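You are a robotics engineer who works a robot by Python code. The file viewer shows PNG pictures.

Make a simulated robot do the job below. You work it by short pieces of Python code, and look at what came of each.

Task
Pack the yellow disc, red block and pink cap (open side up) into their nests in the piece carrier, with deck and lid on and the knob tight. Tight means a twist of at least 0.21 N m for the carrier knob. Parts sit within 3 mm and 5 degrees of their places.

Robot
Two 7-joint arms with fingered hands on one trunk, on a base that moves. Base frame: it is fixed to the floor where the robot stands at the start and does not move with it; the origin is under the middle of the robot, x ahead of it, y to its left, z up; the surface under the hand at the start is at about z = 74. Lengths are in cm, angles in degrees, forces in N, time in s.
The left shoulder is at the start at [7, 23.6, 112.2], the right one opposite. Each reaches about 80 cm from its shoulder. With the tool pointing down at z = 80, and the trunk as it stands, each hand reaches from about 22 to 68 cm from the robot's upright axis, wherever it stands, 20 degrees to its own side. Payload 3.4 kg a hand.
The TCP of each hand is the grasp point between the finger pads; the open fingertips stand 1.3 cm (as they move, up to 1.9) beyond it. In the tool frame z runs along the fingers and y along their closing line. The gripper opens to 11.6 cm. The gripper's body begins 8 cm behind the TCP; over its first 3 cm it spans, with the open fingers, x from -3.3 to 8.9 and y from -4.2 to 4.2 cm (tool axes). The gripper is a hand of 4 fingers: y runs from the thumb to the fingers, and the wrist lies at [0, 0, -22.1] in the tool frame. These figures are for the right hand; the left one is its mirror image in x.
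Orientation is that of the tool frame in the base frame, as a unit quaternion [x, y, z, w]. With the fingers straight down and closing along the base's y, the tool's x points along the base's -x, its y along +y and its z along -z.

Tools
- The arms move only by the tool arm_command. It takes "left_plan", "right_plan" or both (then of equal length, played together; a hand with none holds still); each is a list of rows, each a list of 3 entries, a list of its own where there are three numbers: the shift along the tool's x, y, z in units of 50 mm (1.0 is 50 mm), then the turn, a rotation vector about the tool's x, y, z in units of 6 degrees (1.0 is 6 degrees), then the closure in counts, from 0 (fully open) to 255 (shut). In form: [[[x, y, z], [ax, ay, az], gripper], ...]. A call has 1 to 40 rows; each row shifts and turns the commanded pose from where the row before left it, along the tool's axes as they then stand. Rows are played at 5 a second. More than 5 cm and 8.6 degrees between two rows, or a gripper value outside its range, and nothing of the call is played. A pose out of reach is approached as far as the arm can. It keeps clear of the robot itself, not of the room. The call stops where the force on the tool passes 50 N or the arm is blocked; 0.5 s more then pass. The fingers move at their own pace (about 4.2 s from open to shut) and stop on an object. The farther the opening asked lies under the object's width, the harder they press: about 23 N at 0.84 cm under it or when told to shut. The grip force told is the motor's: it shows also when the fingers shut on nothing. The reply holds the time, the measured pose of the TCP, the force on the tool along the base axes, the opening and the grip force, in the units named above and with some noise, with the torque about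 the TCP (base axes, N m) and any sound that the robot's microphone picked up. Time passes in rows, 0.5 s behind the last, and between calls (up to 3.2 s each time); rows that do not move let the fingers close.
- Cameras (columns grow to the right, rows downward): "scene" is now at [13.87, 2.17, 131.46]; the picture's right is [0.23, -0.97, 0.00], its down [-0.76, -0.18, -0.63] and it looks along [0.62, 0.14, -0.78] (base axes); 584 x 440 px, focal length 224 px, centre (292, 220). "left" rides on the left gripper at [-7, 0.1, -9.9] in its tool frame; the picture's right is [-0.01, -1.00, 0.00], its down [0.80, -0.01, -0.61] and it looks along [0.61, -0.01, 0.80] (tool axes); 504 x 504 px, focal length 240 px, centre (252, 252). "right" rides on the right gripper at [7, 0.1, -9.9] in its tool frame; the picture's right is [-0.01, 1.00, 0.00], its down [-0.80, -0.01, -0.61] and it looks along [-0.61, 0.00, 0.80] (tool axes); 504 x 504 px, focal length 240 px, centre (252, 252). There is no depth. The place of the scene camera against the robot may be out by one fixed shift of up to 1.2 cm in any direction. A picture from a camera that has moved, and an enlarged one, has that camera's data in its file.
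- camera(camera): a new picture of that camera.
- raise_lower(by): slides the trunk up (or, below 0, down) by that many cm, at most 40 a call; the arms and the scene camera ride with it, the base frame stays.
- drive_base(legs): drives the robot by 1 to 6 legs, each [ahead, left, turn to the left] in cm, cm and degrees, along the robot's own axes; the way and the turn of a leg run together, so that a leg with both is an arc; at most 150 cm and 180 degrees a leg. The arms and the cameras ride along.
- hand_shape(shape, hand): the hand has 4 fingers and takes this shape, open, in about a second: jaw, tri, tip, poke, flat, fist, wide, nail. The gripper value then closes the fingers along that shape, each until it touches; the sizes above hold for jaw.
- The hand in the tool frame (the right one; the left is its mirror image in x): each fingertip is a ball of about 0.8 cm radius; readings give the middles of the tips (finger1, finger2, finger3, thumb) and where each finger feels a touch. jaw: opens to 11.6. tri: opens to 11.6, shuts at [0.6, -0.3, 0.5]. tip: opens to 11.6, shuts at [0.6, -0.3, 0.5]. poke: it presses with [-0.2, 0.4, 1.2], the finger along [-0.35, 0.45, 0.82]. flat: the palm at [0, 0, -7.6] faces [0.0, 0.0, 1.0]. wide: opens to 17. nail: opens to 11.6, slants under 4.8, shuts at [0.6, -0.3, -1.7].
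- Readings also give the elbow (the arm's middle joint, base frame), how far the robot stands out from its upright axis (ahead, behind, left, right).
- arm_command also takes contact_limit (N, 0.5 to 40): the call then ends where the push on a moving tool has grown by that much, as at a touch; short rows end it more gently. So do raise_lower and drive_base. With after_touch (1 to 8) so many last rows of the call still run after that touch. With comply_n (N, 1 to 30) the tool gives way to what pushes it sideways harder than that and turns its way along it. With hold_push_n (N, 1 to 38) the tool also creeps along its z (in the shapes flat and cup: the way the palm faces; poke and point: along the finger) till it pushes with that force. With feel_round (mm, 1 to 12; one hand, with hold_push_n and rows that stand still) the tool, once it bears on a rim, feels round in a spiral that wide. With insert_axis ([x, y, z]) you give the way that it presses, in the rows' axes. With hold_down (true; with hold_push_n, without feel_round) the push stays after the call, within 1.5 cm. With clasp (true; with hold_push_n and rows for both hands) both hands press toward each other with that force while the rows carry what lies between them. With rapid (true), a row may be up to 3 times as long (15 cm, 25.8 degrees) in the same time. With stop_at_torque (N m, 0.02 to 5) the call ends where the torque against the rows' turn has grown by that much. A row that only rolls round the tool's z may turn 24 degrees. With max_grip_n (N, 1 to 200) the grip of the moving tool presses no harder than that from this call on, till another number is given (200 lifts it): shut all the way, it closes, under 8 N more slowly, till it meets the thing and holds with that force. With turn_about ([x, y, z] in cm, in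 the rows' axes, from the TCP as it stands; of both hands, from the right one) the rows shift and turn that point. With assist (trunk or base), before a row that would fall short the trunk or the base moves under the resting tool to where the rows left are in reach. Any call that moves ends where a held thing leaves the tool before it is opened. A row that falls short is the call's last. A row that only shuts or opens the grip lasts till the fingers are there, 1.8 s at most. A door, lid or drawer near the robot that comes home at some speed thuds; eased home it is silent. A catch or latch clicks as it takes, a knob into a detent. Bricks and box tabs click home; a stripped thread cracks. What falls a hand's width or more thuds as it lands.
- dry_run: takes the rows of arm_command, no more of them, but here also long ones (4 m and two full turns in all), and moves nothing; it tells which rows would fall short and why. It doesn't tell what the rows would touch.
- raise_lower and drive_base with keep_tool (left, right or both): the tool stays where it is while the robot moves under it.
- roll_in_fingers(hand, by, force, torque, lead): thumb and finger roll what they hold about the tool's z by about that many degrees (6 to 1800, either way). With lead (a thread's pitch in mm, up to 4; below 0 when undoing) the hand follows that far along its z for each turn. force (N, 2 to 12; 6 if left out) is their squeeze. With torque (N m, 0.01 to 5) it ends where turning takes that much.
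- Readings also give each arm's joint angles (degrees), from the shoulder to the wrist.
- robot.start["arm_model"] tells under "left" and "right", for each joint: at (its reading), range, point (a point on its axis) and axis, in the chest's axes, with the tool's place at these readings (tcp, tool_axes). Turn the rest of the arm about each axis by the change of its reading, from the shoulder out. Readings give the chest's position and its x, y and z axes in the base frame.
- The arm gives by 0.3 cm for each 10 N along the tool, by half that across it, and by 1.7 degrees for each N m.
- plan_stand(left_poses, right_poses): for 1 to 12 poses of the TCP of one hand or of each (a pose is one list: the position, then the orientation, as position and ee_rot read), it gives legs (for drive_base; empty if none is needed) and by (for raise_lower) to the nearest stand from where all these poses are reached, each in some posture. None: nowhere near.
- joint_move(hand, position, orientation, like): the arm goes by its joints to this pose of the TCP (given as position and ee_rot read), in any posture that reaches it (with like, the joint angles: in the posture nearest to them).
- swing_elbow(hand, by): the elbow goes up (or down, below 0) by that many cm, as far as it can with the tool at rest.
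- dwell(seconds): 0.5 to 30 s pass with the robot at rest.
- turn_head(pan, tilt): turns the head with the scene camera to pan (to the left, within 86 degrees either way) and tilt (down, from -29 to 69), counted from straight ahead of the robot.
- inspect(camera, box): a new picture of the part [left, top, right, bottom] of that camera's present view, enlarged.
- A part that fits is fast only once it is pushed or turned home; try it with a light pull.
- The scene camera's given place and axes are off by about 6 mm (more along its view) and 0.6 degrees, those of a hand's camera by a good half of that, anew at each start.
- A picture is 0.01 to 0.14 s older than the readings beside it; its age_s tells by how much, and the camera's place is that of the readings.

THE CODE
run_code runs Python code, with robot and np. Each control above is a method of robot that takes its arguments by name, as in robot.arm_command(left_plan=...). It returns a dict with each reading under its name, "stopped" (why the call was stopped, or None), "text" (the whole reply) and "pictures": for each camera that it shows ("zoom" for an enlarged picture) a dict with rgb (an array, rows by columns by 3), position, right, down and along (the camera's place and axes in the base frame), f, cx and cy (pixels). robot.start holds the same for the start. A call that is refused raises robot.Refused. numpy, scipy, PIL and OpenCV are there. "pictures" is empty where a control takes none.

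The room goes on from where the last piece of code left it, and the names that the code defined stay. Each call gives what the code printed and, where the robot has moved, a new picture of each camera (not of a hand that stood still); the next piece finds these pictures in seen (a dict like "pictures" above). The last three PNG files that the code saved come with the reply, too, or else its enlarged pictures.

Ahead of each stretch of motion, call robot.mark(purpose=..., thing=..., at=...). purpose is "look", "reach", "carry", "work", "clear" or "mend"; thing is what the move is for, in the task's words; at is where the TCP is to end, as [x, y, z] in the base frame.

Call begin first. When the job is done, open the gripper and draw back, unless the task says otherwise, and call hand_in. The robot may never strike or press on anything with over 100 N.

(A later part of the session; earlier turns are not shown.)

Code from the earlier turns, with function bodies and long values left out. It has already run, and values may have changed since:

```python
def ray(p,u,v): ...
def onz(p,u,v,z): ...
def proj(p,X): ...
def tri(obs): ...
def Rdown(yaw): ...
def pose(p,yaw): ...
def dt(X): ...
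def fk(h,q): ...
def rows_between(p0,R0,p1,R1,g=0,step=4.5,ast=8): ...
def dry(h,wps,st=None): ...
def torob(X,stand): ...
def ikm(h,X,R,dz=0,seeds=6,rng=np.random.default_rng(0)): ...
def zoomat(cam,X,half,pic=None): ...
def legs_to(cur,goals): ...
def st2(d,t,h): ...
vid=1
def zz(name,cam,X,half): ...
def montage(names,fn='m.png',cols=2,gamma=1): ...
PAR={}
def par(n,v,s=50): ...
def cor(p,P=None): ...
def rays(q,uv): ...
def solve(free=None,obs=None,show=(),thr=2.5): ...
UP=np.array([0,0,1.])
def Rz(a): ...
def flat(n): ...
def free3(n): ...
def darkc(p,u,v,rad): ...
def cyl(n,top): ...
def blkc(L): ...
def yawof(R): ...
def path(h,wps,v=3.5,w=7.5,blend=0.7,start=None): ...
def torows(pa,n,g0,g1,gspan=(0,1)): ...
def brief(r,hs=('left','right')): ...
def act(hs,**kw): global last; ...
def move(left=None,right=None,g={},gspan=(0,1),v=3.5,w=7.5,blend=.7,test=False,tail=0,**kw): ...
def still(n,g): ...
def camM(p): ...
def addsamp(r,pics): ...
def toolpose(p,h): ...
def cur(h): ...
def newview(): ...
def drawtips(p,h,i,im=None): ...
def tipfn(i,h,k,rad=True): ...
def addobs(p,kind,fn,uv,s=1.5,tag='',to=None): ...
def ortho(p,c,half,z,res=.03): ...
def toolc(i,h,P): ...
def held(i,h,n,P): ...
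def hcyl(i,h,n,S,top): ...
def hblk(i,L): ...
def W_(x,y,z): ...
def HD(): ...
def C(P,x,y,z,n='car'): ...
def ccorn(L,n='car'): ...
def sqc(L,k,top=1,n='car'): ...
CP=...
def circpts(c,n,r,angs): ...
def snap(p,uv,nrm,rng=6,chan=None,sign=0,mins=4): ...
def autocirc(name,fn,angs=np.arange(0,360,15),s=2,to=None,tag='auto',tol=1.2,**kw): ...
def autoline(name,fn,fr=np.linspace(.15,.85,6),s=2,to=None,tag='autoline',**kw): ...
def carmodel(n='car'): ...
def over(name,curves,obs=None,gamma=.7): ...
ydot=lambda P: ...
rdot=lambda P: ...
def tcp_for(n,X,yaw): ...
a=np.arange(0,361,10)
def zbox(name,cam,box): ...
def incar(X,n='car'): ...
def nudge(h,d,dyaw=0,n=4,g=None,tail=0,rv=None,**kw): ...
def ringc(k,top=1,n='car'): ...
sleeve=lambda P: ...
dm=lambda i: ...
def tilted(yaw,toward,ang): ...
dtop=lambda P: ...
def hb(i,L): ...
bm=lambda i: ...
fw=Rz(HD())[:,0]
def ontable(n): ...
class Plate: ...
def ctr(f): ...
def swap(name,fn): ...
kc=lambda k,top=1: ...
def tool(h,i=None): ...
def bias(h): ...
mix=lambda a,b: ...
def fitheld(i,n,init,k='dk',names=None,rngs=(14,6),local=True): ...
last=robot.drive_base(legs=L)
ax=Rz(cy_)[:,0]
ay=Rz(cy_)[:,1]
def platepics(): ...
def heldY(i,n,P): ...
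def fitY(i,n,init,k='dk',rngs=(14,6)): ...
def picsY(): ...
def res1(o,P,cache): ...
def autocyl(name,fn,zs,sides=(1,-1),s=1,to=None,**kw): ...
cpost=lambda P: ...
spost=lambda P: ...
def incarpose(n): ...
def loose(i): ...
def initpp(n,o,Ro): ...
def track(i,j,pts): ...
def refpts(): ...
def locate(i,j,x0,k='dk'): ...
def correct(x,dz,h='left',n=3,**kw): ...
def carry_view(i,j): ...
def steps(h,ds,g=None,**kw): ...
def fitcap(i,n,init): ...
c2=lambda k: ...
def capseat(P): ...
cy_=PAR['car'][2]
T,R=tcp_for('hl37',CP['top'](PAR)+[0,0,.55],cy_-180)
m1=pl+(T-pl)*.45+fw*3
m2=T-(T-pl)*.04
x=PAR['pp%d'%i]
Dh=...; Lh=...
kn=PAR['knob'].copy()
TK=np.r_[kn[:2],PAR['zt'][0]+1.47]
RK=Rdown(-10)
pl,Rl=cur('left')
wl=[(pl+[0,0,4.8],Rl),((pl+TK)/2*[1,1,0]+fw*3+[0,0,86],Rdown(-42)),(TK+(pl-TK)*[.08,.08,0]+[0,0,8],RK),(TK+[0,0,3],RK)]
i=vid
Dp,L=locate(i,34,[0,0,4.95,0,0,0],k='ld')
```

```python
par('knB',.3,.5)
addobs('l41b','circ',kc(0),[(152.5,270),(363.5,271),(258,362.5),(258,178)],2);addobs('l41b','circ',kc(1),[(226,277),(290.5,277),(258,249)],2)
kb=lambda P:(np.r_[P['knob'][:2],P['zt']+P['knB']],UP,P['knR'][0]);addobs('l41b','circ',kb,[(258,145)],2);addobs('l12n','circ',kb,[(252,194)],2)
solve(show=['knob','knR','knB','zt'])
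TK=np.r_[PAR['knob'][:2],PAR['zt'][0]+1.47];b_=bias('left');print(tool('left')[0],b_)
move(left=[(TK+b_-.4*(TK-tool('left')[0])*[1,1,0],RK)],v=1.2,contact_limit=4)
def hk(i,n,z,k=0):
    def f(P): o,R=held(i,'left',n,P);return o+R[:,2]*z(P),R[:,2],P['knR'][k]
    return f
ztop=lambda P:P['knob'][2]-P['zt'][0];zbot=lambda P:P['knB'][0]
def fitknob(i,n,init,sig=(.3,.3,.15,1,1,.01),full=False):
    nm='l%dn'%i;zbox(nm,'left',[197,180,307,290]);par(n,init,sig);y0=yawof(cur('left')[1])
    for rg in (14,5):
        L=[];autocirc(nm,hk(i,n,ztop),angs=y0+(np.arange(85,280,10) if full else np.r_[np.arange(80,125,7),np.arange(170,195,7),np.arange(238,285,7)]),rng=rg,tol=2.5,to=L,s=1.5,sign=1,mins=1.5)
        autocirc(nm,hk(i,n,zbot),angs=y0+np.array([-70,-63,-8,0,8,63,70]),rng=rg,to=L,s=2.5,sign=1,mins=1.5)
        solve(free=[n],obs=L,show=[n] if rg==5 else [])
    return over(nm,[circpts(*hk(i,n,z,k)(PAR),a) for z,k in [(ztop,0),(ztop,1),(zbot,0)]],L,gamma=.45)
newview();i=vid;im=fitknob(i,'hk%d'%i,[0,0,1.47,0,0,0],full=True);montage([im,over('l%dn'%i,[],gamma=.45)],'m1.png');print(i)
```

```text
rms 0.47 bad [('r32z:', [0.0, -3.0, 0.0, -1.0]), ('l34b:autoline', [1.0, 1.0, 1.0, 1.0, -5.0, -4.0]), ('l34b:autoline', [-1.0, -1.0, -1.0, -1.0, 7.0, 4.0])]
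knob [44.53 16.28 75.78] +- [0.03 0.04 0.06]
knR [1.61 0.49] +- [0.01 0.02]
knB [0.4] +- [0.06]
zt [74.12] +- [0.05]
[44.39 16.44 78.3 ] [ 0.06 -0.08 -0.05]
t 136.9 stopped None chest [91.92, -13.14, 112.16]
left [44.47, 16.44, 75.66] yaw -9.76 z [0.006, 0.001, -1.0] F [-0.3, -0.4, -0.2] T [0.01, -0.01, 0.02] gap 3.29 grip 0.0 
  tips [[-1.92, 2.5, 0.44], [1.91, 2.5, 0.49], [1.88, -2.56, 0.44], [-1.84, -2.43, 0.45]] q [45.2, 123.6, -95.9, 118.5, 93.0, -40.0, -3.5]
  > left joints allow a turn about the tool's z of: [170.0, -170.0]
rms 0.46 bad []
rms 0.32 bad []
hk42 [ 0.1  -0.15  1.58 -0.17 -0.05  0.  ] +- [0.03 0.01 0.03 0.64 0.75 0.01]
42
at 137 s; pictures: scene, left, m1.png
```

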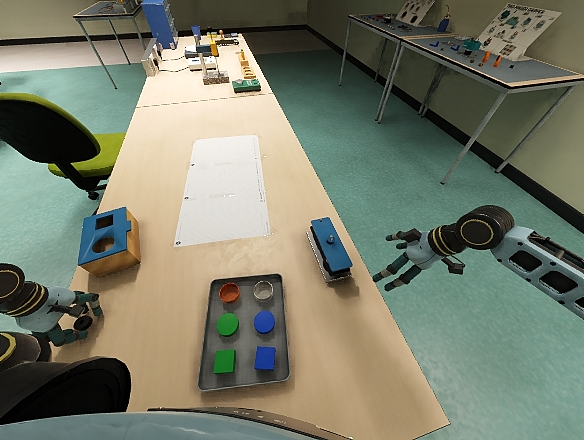

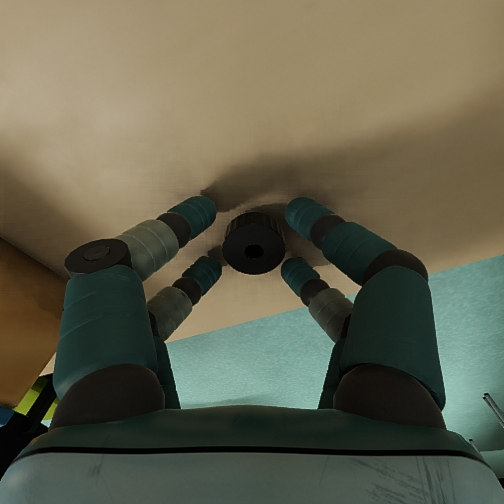

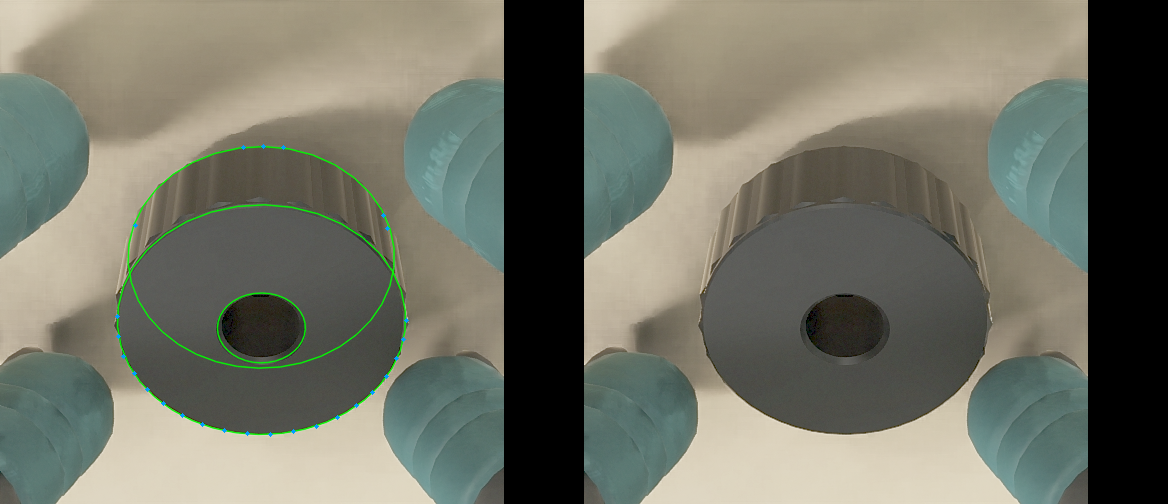

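```python
act(['left'],left_plan=[[[.014,-.022,.008],[0,0,0],183]]+still(4,255),max_grip_n=10)
newview();i=vid;im=fitknob(i,'hk%d'%i,[0,0,1.55,0,0,0]);montage([im,over('l%dn'%i,[],gamma=.45)],'m1.png');print(i)
```

```text
t 139.0 stopped None chest [91.92, -13.14, 112.16]
left [44.41, 16.38, 75.61] yaw -9.76 z [0.004, 0.004, -1.0] F [0.9, 1.5, 0.5] T [0.06, -0.01, 0.01] gap 0.81 grip 9.9 
  tips [[-1.86, 1.09, 0.28], [1.91, 0.95, 0.38], [1.93, -0.69, 0.31], [-2.01, -0.81, 0.3]] q [45.2, 123.8, -96.0, 118.4, 93.2, -39.8, -3.9]
  > left_mean force: [0.02, 0.23, -0.01]
  > left_touch: [[-1.37, 0.94, 0.29], [1.41, 0.66, 0.34], [1.44, -0.39, 0.31], [-1.51, -0.63, 0.29]]
  > right_mean force: [0.33, -0.05, 0.24]
  > left joints allow a turn about the tool's z of: [160.0, -170.0]
rms 1.56 bad [('l43n:auto', [1.0, -0.0, -17.0])]
rms 0.49 bad []
hk43 [-0.05  0.03  1.46  0.47  0.17  0.  ] +- [0.03 0.02 0.03 0.71 0.77 0.01]
43
at 139 s; pictures: scene, left, m1.png
```

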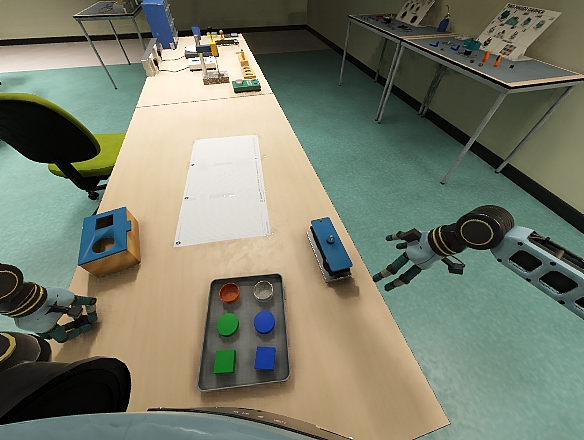

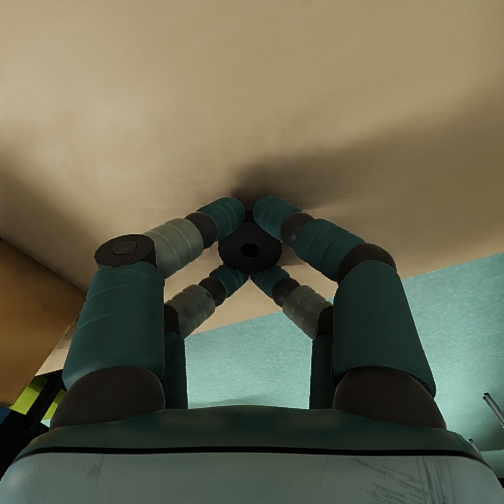

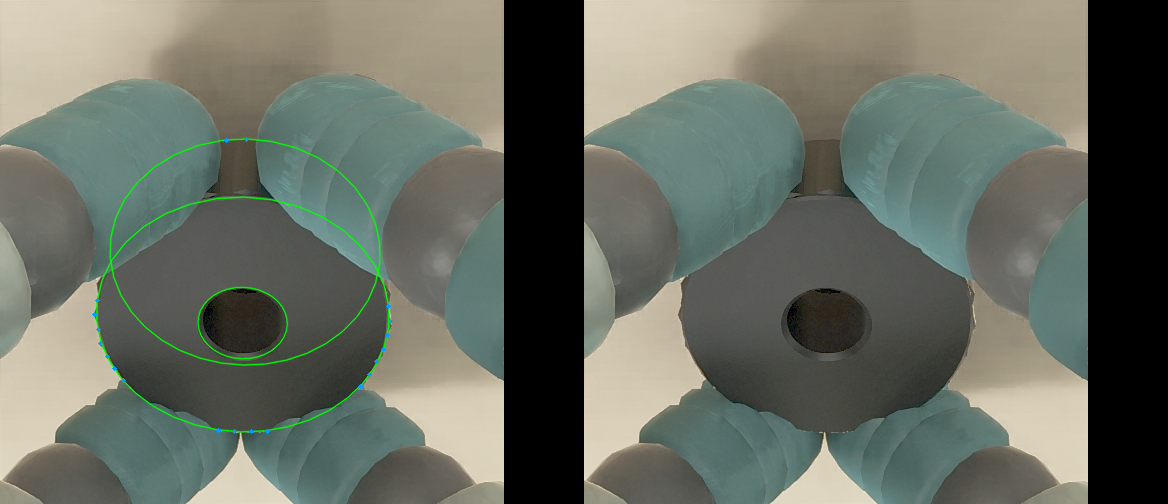

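```python
PAR['hk43'][3:]=0
T,R=tcp_for('hk43',CP['top'](PAR)+[0,0,.55],72);pl,Rl=cur('left')
m1=pl+(T-pl)*.5+fw*2;m1[2]=85.5;m2=T-(T-pl)*.03;m2[2]=T[2]+1.4
wl=[(pl+[0,0,4],Rl),(m1,Rdown(35)),(m2,R),(T,R)];print(T)
robot.mark(purpose='carry',thing='knob',at=(T-[0,0,.9]).round(1).tolist())
move(left=wl,v=3.2,blend=.5,tail=1)
newview();i=vid;im=fitknob(i,'hk%d'%i,PAR['hk43']);zz('r%dk'%i,'right',C(PAR,0,0,4),105);zz('s%dk'%i,'scene',C(PAR,0,0,4),56);zz('r%dp'%i,'right',CP['top'](PAR),42);zz('s%dp'%i,'scene',CP['top'](PAR),32)
carry_view(i,34);L0=track(i,34,refpts());solve(free=[('v',i,'scene'),('v',i,'right')],obs=L0)
o,Ro=held(i,'left','hk%d'%i,PAR);print(i,incar(o),Ro[:,2])
km=[circpts(*hk(i,'hk%d'%i,z,k)(PAR),a) for z,k in [(ztop,0),(ztop,1),(zbot,0)]]
montage([im,over('r%dp'%i,[],gamma=.5),over('s%dp'%i,[],gamma=.5),over('r%dp'%i,km+carmodel()[5:6],gamma=.5)],'m1.png')
```

```text
[105.04  34.83  85.49]
t 145.4 stopped None chest [92.31, -13.04, 112.13]
left [104.97, 34.64, 85.41] yaw 72.02 z [-0.004, 0.005, -1.0] F [-0.5, 0.8, -0.5] T [0.03, -0.03, 0.0] gap 0.79 grip 10.3 
  tips [[-1.86, 1.09, 0.28], [1.91, 0.95, 0.38], [1.9, -0.7, 0.44], [-1.89, -0.96, 0.3]] q [70.1, 8.2, -71.2, 76.1, 66.5, -99.8, 148.8]
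  > left_touch: [[-1.37, 0.72, 0.34], [1.45, 0.62, 0.28], [1.43, -0.37, 0.37], [-1.5, -0.6, 0.29]]
  > left joints allow a turn about the tool's z of: [320.0, -30.0]
rms 1.16 bad [('l44n:auto', [-10.0, 3.0, -1.0, -2.0, 0.0, 7.0])]
rms 0.67 bad []
hk44 [-0.06  0.05  1.46 -0.38 -0.27 -0.  ] +- [0.03 0.01 0.03 0.65 0.78 0.01]
rms 0.57 bad []
44 [-0.28 -0.04  8.5 ] [ 0.01 -0.01  1.  ]
at 145 s; pictures: scene, left, m1.png
```

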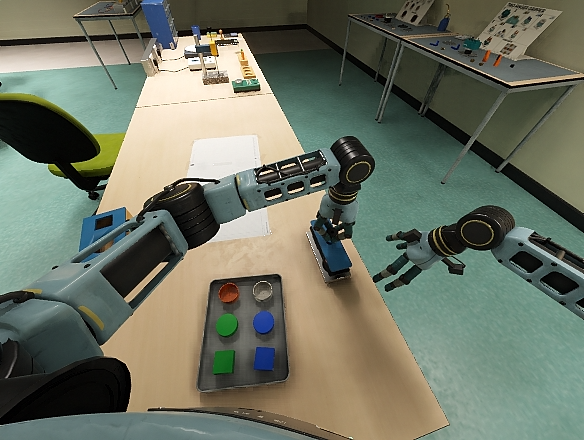

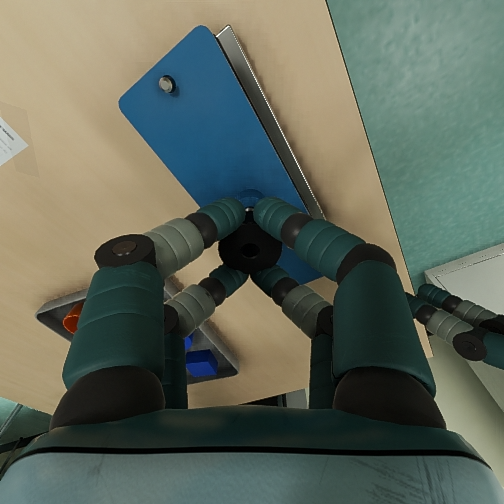

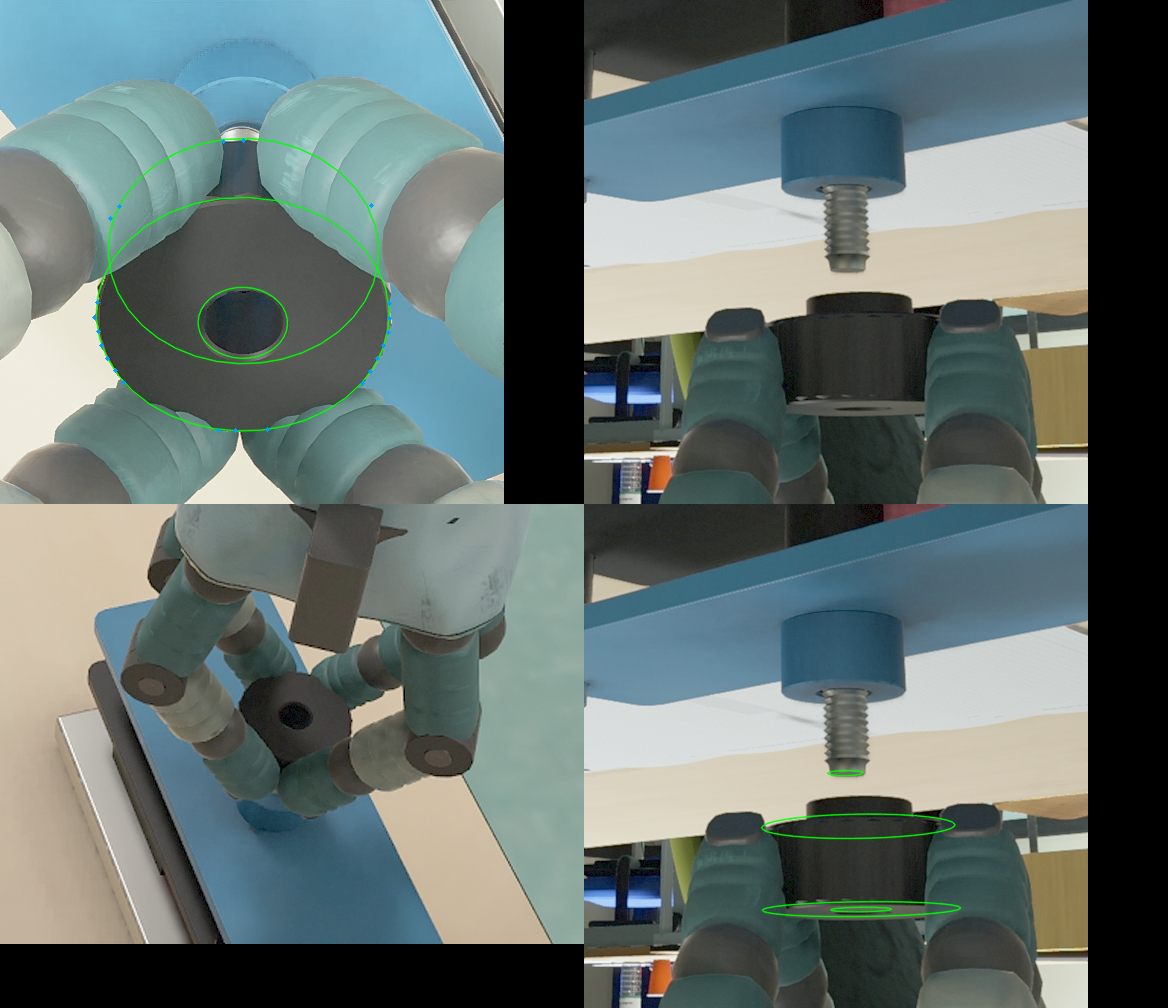

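```python
par('hubR',.92,.1);LS=Plate(incarpose('pp41'),'ld')
def locknob(i,n,L0):
    L=list(L0);zbox('l%da'%i,'left',[100,0,360,260]);fr=[('v',i,c) for c in ('scene','right','left')]
    par(('v',i,'left'),np.zeros(6),[.1,.1,.1,.1,.1,.1])
    def hub(P): o,R=held(i,'left',n,P);return o,R[:,2],P['hubR'][0]
    rp='r%dp'%i
    autocyl(rp,LS.boss(),np.linspace(-.9,-.2,4),to=L,rng=5);autocyl(rp,hub,np.array([.08,.12,.16]),to=L,rng=9)
    autocirc(rp,hub,angs=np.arange(-60,1,15),rng=9,to=L,s=1.5,sign=1)
    autocirc('s%dp'%i,hk(i,n,ztop),angs=np.r_[np.arange(50,105,9),np.arange(-25,15,9)],rng=7,to=L,sign=1)
    for e in [[(.9,1,1),(.3,1,1)],[(1,.8,1),(1,-.8,1)],[(.9,-1,1),(.3,-1,1)]]: autoline('l%da'%i,LS.edge(e),rng=8,to=L,chan=[-1,0,1])
    solve(free=fr+['hubR'],obs=L,show=['hubR',fr[2]]);o,Ro=held(i,'left',n,PAR);print('knob',incar(o),Ro[:,2].round(3).tolist())
    km=[circpts(*hk(i,n,z,k)(PAR),a) for z,k in [(ztop,0),(ztop,1)]]+[circpts(*hub(PAR),a)]
    montage([over(m%i,km+carmodel()[5:7]+LS.model()[1:],L,gamma=.5) for m in ['r%dp','s%dp','l%da']]+[over(rp,[],gamma=.5)],'m1.png');return incar(o)
xk=locknob(44,'hk44',L0)
```

```text
rms 0.38 bad []
hubR [0.89] +- [0.01]
('v', 44, 'left') [-0.1  -0.01 -0.01 -0.01 -0.   -0.  ] +- [0.03 0.03 0.01 0.09 0.09 0.09]
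knob [-0.21  0.04  8.51] [0.009, -0.009, 1.0]
at 145 s; pictures: m1.png
```

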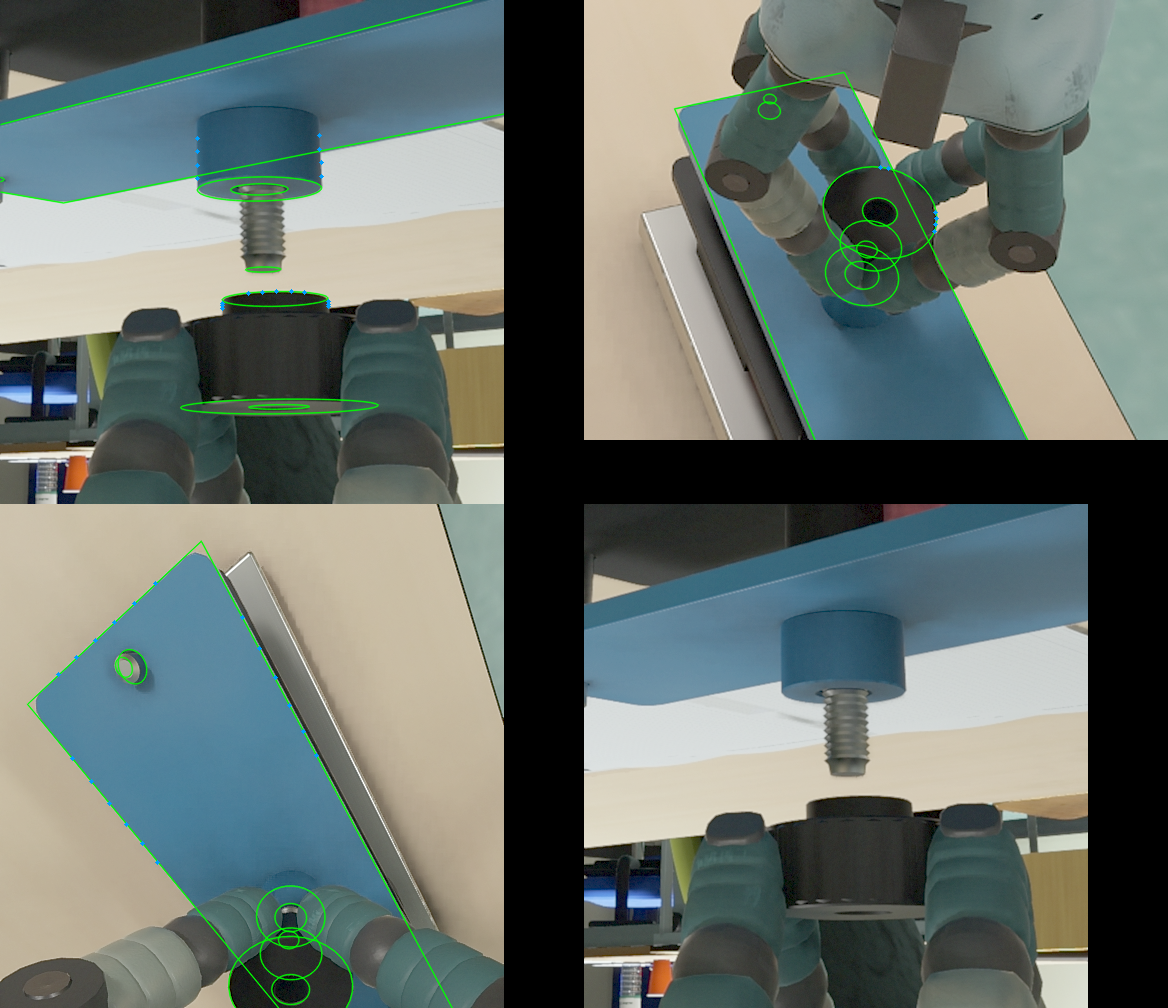

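```python
def knobview(ref=44):
    newview();i=vid;fitknob(i,'hk%d'%i,PAR['hk44']);zz('r%dk'%i,'right',C(PAR,0,0,4),105);zz('s%dk'%i,'scene',C(PAR,0,0,4),56);zz('r%dp'%i,'right',CP['top'](PAR),42);zz('s%dp'%i,'scene',CP['top'](PAR),32)
    carry_view(i,ref);L0=track(i,ref,refpts());solve(free=[('v',i,'scene'),('v',i,'right')],obs=L0)
    return locknob(i,'hk%d'%i,L0)
nudge('left',ax*.18-ay*.03+[0,0,-.25],n=2,tail=1)
xk=knobview()
if np.hypot(*xk[:2])<.1:
    lat=-(ax*xk[0]+ay*xk[1])*.7
    steps('left',[lat+[0,0,-.1]]+[[0,0,-.12]]*7,contact_limit=3)
    xk=knobview()
print(vid)
```

```text
t 146.6 stopped None chest [92.31, -13.04, 112.13]
left [105.06, 34.79, 85.12] yaw 72.02 z [-0.004, 0.005, -1.0] F [-0.9, -0.1, 0.2] T [0.02, -0.02, -0.01] gap 0.8 grip 9.8 
  tips [[-1.86, 1.09, 0.28], [1.91, 0.95, 0.38], [1.9, -0.7, 0.44], [-1.89, -0.96, 0.3]] q [70.1, 8.1, -71.2, 75.5, 66.3, -99.5, 148.3]
  > left_touch: [[-1.38, 0.81, 0.25], [1.38, 0.67, 0.33], [1.43, -0.54, 0.51], [-1.55, -0.63, 0.24]]
  > left joints allow a turn about the tool's z of: [320.0, -30.0]
moved [-0.08  0.29 -0.16] asked [-0.02  0.18 -0.25]
rms 1.24 bad [('l45n:auto', [-11.0, 4.0, -1.0, -1.0, -4.0, 7.0])]
rms 0.7 bad []
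hk45 [-0.04  0.05  1.47 -0.54 -0.49  0.  ] +- [0.03 0.01 0.03 0.65 0.78 0.01]
rms 0.17 bad []
rms 0.44 bad [('s45p:auto', [-0.0, -0.0, -1.0, -1.0, -2.0, 5.0])]
hubR [0.89] +- [0.01]
('v', 45, 'left') [-0.05  0.   -0.02 -0.04  0.01 -0.02] +- [0.03 0.03 0.01 0.09 0.09 0.09]
knob [0.04 0.01 8.36] [0.012, -0.013, 1.0]
t 148.8 stopped stopped in row 8 (left hand): the force on the tool changed by as much as was asked; the commanded pose now lies on the row's line, as far along as the tool got chest [92.22, -13.1, 112.12]
left [104.98, 34.89, 84.33] yaw 72.02 z [-0.004, 0.002, -1.0] F [-0.6, -4.1, -1.6] T [-0.07, -0.04, 0.02] gap 0.74 grip 9.8 
  tips [[-1.86, 1.09, 0.28], [1.88, 0.93, 0.42], [1.9, -0.7, 0.44], [-1.89, -0.96, 0.3]] q [69.4, 7.9, -71.6, 74.6, 65.8, -98.7, 147.7]
  > left_touch: [[-1.43, 0.85, 0.31], [1.47, 0.62, 0.4], [1.34, -0.53, 0.45], [-1.54, -0.59, 0.33]]
  > left joints allow a turn about the tool's z of: [320.0, -40.0]
  > stopped in row 8 (left hand): the force on the tool changed by as much as was asked; the commanded pose now lies on the row's line, as far along as the tool got
moved [ 0.04  0.06 -0.87] asked [ 0.01 -0.02 -0.94]
rms 1.02 bad [('l46n:auto', [-8.0, 2.0, 1.0, 2.0, 3.0, 5.0])]
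rms 0.68 bad []
hk46 [-0.09  0.05  1.44 -0.55  0.62 -0.  ] +- [0.03 0.02 0.03 0.72 0.78 0.01]
rms 0.25 bad []
rms 0.55 bad [('r46p:auto', [5.0, 1.0, 0.0, -2.0, -2.0])]
hubR [0.89] +- [0.01]
('v', 46, 'left') [-0.06  0.05  0.06  0.04 -0.05  0.03] +- [0.03 0.03 0.01 0.09 0.09 0.09]
knob [ 0.07 -0.02  7.47] [0.016, 0.007, 1.0]
46
at 149 s; pictures: scene, left, m1.png
```

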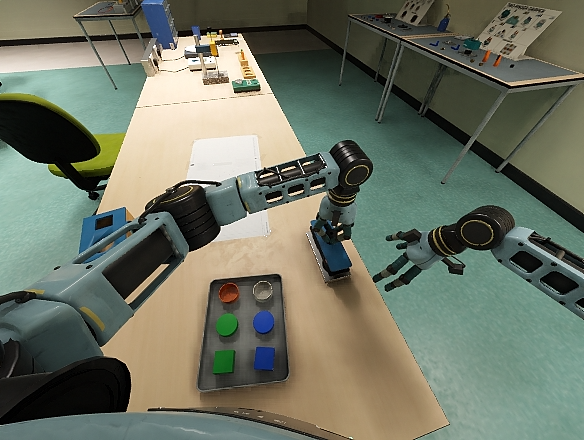

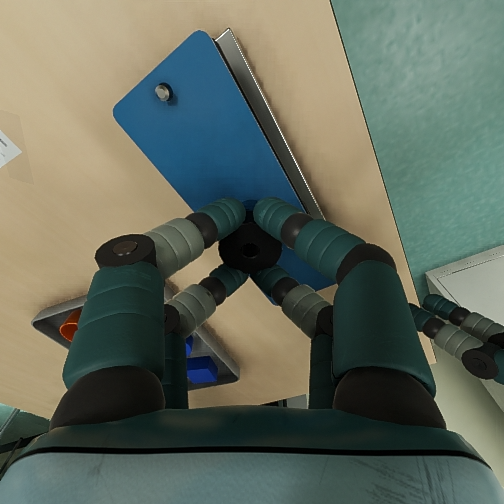

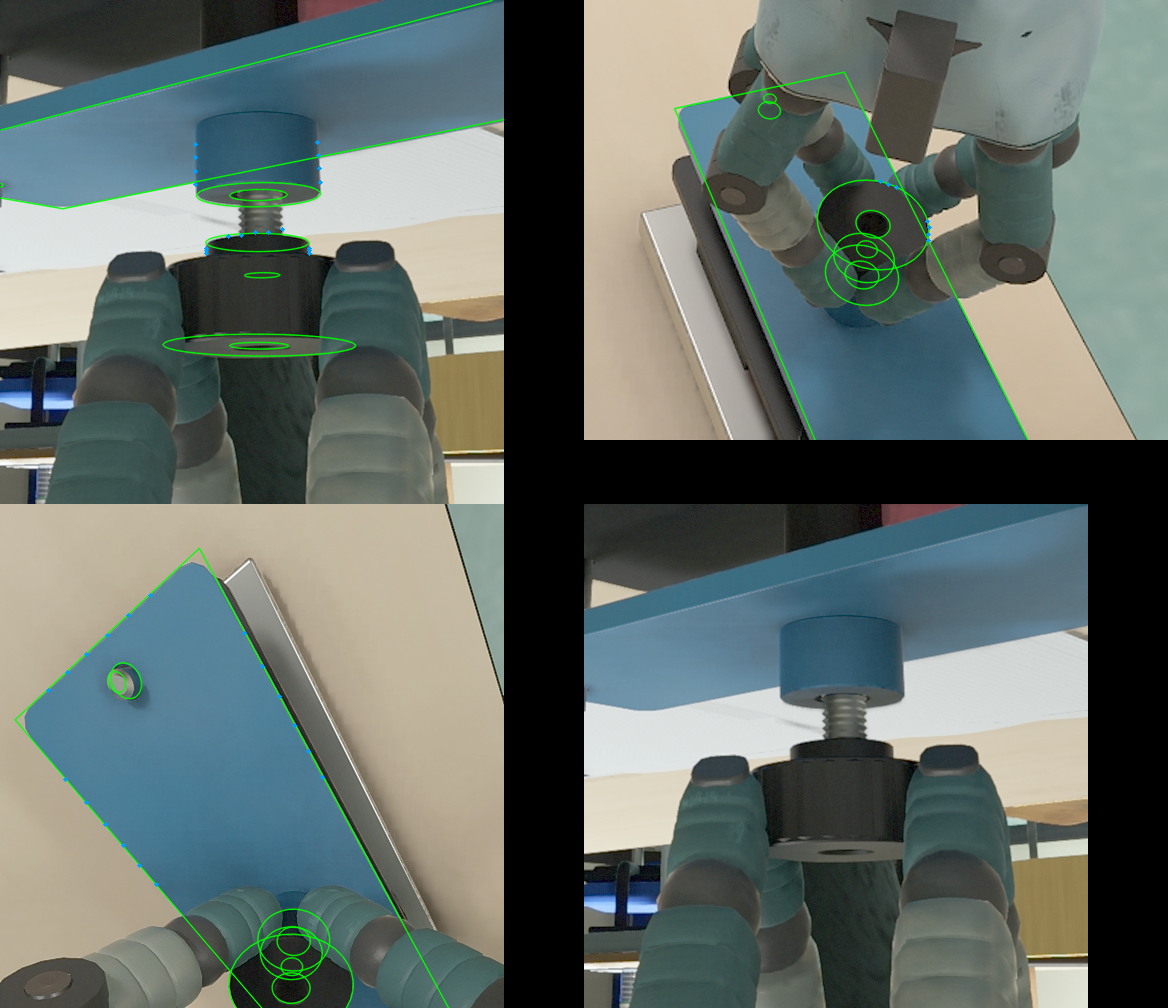

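```python
robot.mark(purpose='work',thing='knob',at=C(PAR,0,0,6.68+1.46).round(1).tolist())
def rollrows(total,g,mx=22,dz=0):
    n=int(np.ceil(abs(total)/mx))+1;sp=np.minimum(1,np.minimum(np.arange(1,n+1),np.arange(n,0,-1))/2);sp=sp/sp.sum()
    return [[[0,0,float(dz*s/5)],[0,0,float(total*s/6)],int(g)] for s in sp]
p,R=cur('left')
rows=[[(R.inv().apply([0,-.1,0])/5).tolist(),[0,0,0],255]]+still(2,255)+rollrows(300,255,mx=15)
t=robot.dry_run(left_plan=rows)['text'];assert 'fall short' not in t,t
act(['left'],left_plan=rows+still(2,255),hold_push_n=3,stop_at_torque=.15)
def side(fn='m1.png'):
    newview();i=vid;zz('r%dp'%i,'right',CP['top'](PAR),42);zz('s%dk'%i,'scene',C(PAR,0,0,4),56);zz('r%dk'%i,'right',C(PAR,0,0,4),105);zbox('l%dn'%i,'left',[197,180,307,290])
    montage([over(m%i,[],gamma=.5) for m in ['r%dp','l%dn']]+[over('s%dk'%i,carmodel()[:1]),over('r%dk'%i,[])],fn);print(i)
side()
```

```text
t 154.3 stopped None chest [92.21, -13.05, 112.13]
left [105.1, 34.97, 83.83] yaw 131.95 z [-0.002, 0.005, -1.0] F [-1.1, 1.2, 3.7] T [0.0, -0.03, 0.0] gap 0.68 grip 9.9 
  tips [[-1.86, 1.09, 0.28], [1.96, 0.86, 0.28], [1.9, -0.7, 0.44], [-1.99, -0.89, 0.2]] q [78.3, 9.9, -84.7, 74.7, 77.7, -90.0, -149.3]
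  > left_mean force: [-0.62, 0.79, 2.13]
  > left_touch: [[-1.44, 0.82, 0.3], [1.4, 0.4, 0.32], [1.37, -0.48, 0.36], [-1.52, -0.66, 0.26]]
  > right_mean force: [-0.1, -0.06, 0.02]
  > left joints allow a turn about the tool's z of: [20.0, -340.0]
47
at 154 s; pictures: scene, left, m1.png
```

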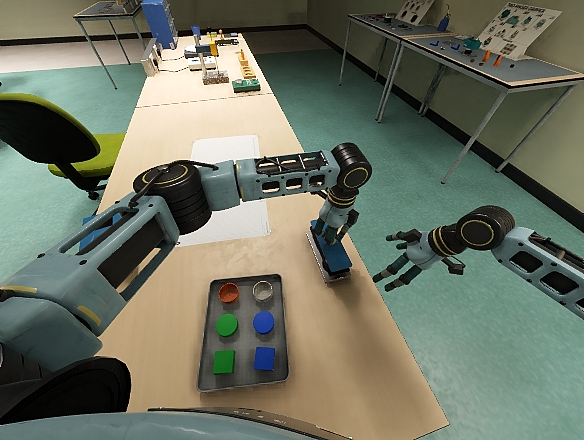

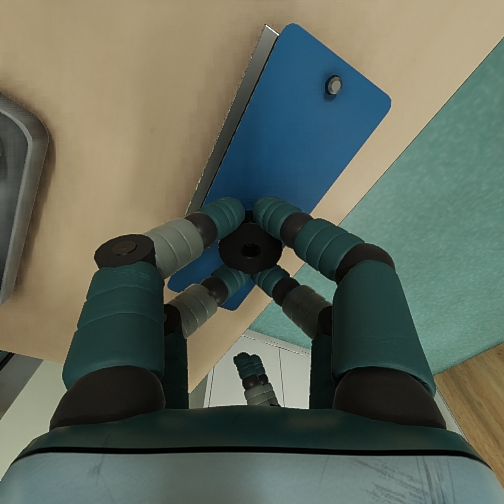

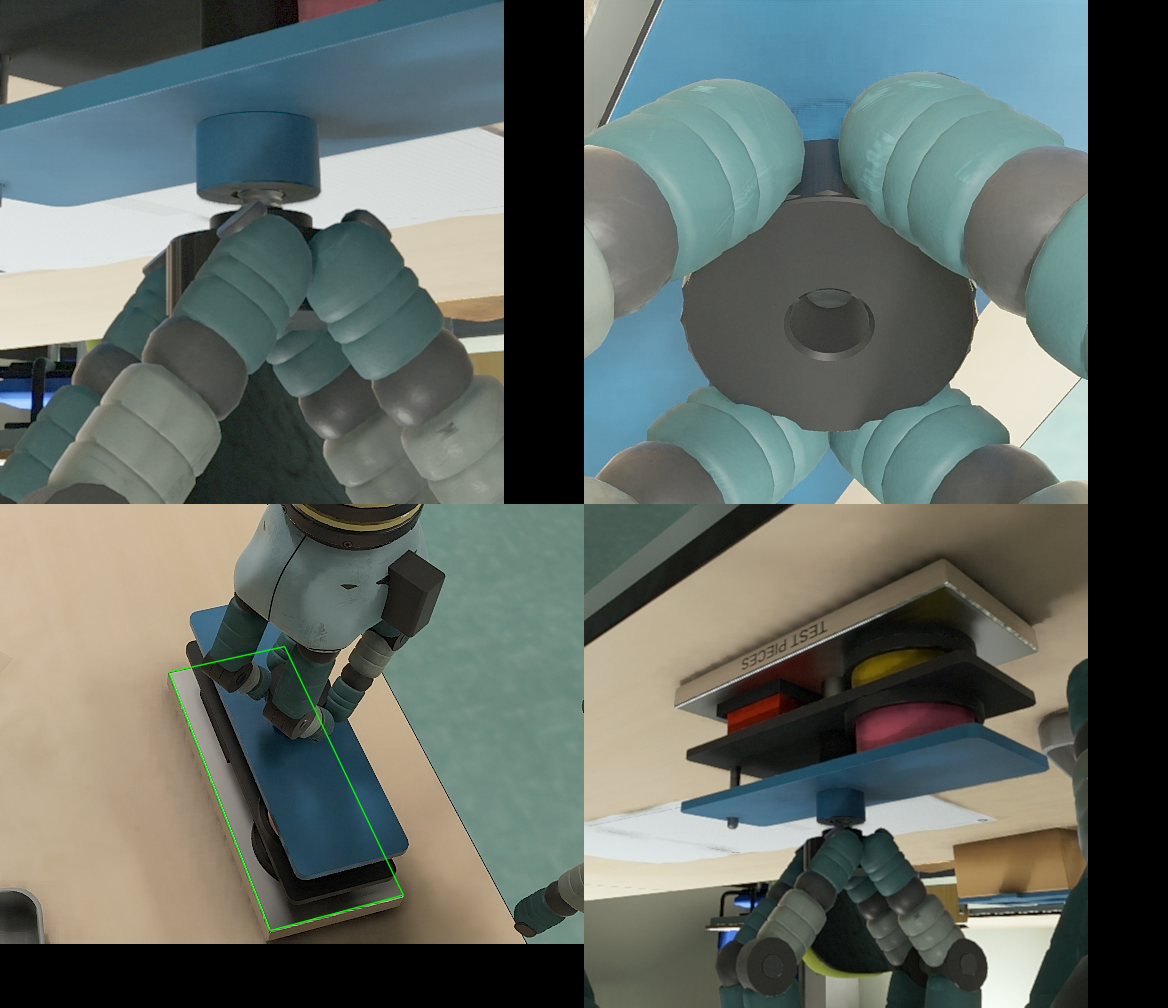

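```python
def regrip(back=300,grip=10):
    rows=still(1,197)+rollrows(-back,197,mx=23)+still(3,255)
    t=robot.dry_run(left_plan=rows)['text'];assert 'fall short' not in t,t
    return act(['left'],left_plan=rows,max_grip_n=grip)
def stroke(by=300,mx=15,tq=.12,push=3):
    rows=rollrows(by,255,mx=mx)+still(2,255)
    t=robot.dry_run(left_plan=rows)['text'];assert 'fall short' not in t,t
    return act(['left'],left_plan=rows,hold_push_n=push,stop_at_torque=tq)
regrip();side('m0.png')
if last['stopped'] is None and last['left_grasp_force']>5:
    stroke();side()
```

```text
t 161.1 stopped None chest [92.19, -13.07, 112.24]
left [105.01, 34.78, 83.64] yaw 72.02 z [-0.005, 0.004, -1.0] F [0.0, -0.3, -0.4] T [-0.02, -0.02, -0.06] gap 0.11 grip 9.5 
  tips [[-1.93, 1.17, 0.4], [1.93, 0.87, 0.52], [1.84, -0.92, 0.42], [-1.87, -0.64, 0.56]] q [59.8, 3.8, -59.0, 74.6, 51.5, -105.6, 143.0]
  > left_mean force: [-0.46, -0.6, -0.05]
  > left_touch: [[-1.38, 0.82, 0.39], [1.42, 0.66, 0.51], [1.42, -0.47, 0.31], [-1.53, -0.45, 0.48]]
  > right_mean force: [-0.18, -0.29, -0.17]
  > left joints allow a turn about the tool's z of: [320.0, -40.0]
48
t 165.9 stopped None chest [92.17, -13.11, 112.25]
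left [105.06, 34.91, 83.54] yaw 131.95 z [-0.004, 0.002, -1.0] F [0.6, 1.4, 4.5] T [0.0, -0.03, 0.03] gap 0.14 grip 9.9 
  tips [[-1.9, 1.13, 0.44], [1.82, 0.84, 0.41], [1.84, -0.92, 0.42], [-2.02, -0.67, 0.38]] q [75.4, 9.5, -81.4, 74.4, 74.1, -91.9, -150.2]
  > left_mean force: [0.37, 1.02, 2.34]
  > left_touch: [[-1.48, 0.82, 0.33], [1.35, 0.62, 0.37], [1.32, -0.61, 0.39], [-1.56, -0.43, 0.39]]
  > right_mean force: [-0.02, 0.31, 0.49]
  > left joints allow a turn about the tool's z of: [20.0, -340.0]
49
at 166 s; pictures: scene, left, m0.png, m1.png
```

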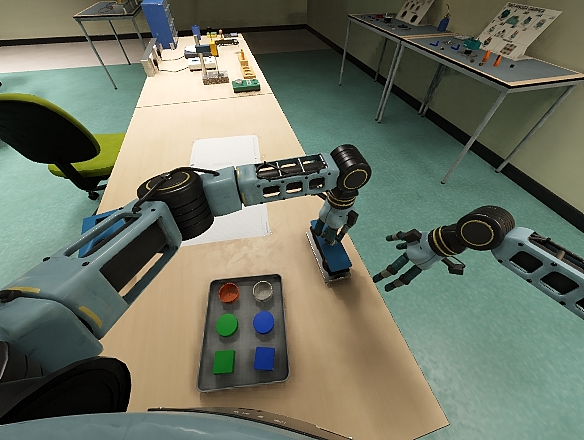

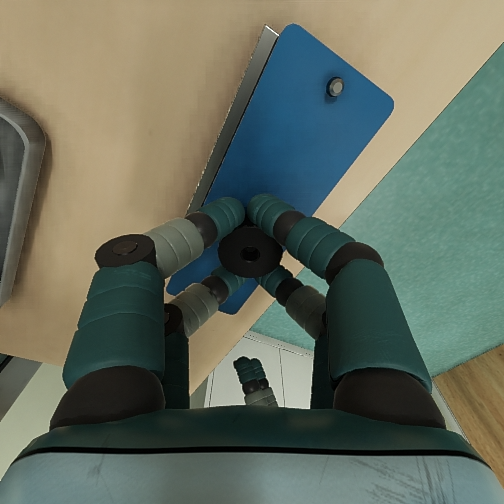

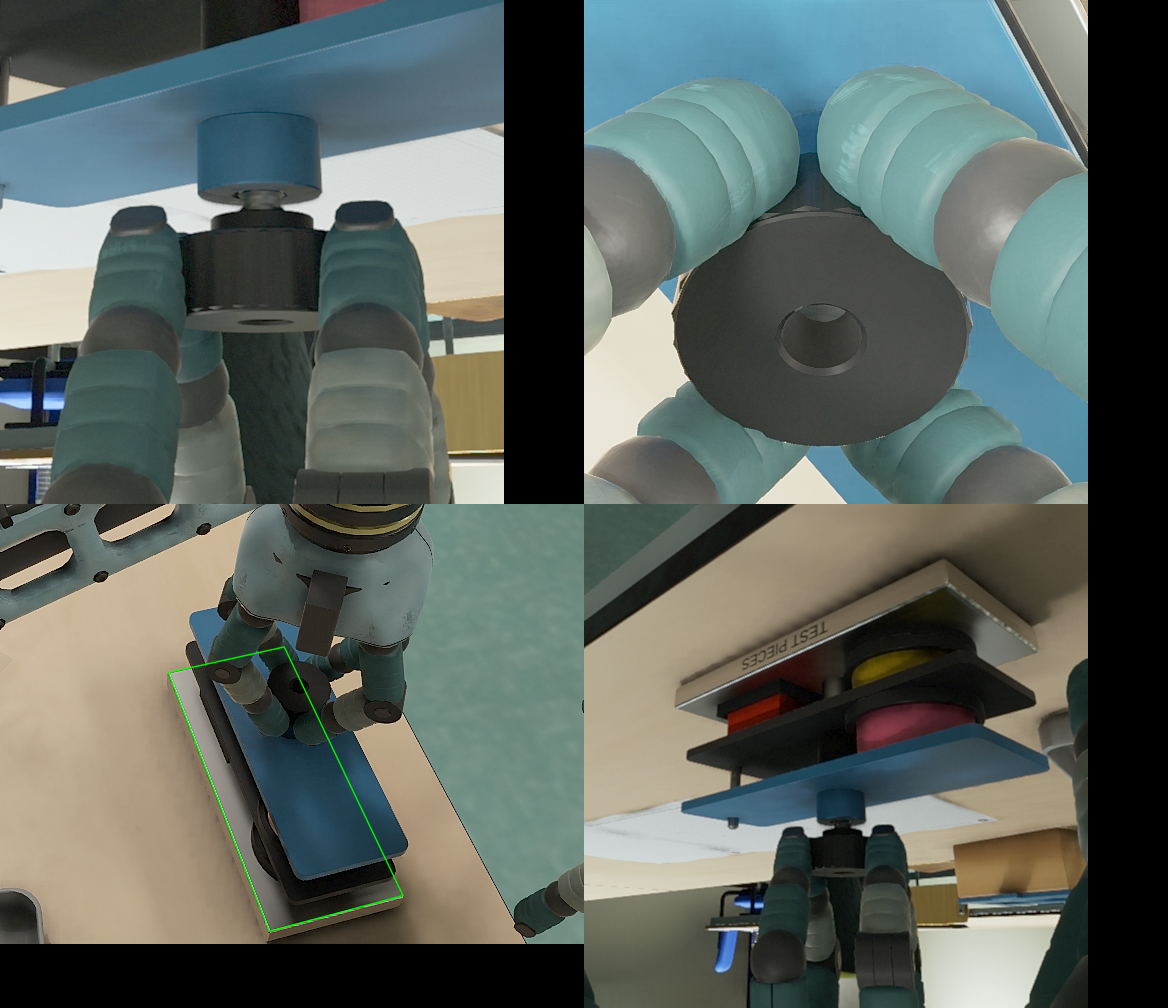

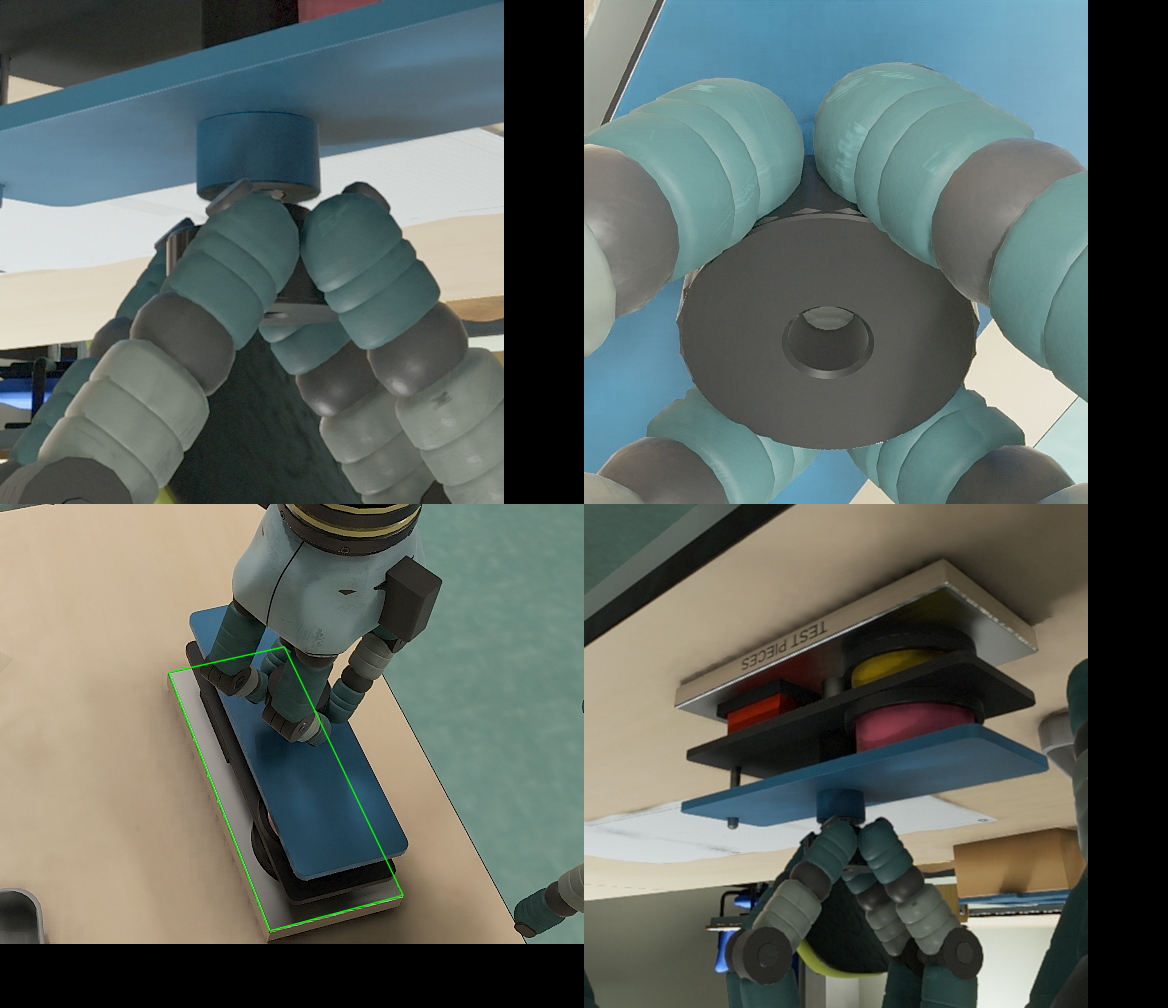

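```python
def regrip(back=300,grip=10,up=.25):
    rows=still(1,200)+rollrows(-back,200,mx=23,dz=-up)+still(3,255)
    t=robot.dry_run(left_plan=rows)['text'];assert 'fall short' not in t,t
    try: return act(['left'],left_plan=rows,max_grip_n=grip)
    except robot.Refused as e:
        print('refused',e);rows=still(1,200)+[[[0,0,-up/5],[0,0,-1],200]]+rollrows(-back+6,200,mx=23)+still(3,255)
        return act(['left'],left_plan=rows,max_grip_n=grip)
regrip(up=.38);side('m0.png')
if last['stopped'] is None and last['left_grasp_force']>5:
    stroke();side()
```

```text
t 172.1 stopped None chest [92.15, -13.08, 112.29]
left [105.04, 34.85, 83.85] yaw 72.09 z [-0.006, -0.002, -1.0] F [-2.5, -1.5, -0.2] T [0.02, 0.01, -0.01] gap 0.82 grip 9.8 
  tips [[-1.95, 1.13, 0.47], [1.88, 0.78, 0.49], [1.93, -0.81, 0.26], [-1.94, -1.02, 0.32]] q [53.3, -1.1, -48.8, 74.4, 39.4, -111.1, 137.7]
  > left_mean force: [-2.42, -0.71, 0.04]
  > left_touch: [[-1.37, 0.94, 0.41], [1.42, 0.64, 0.48], [1.41, -0.49, 0.3], [-1.3, -0.86, 0.28]]
  > right_mean force: [-0.07, 0.29, 0.01]
  > left joints allow a turn about the tool's z of: [320.0, -40.0]
50
t 176.9 stopped None chest [92.22, -13.17, 112.18]
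left [105.1, 34.82, 83.71] yaw 131.74 z [-0.005, 0.002, -1.0] F [0.1, 1.3, 3.3] T [-0.01, -0.02, 0.02] gap 0.77 grip 10.2 
  tips [[-1.93, 1.1, 0.44], [1.91, 0.66, 0.37], [2.0, -0.83, 0.41], [-2.01, -1.04, 0.26]] q [73.1, 9.1, -78.3, 74.7, 71.3, -94.0, -150.7]
  > left_mean force: [-0.33, 0.8, 3.45]
  > left_touch: [[-1.41, 0.83, 0.39], [1.36, 0.48, 0.4], [1.3, -0.59, 0.4], [-1.53, -0.74, 0.37]]
  > right_mean force: [0.16, -0.04, -0.28]
  > left joints allow a turn about the tool's z of: [20.0, -340.0]
51
at 177 s; pictures: scene, left, m0.png, m1.png
```

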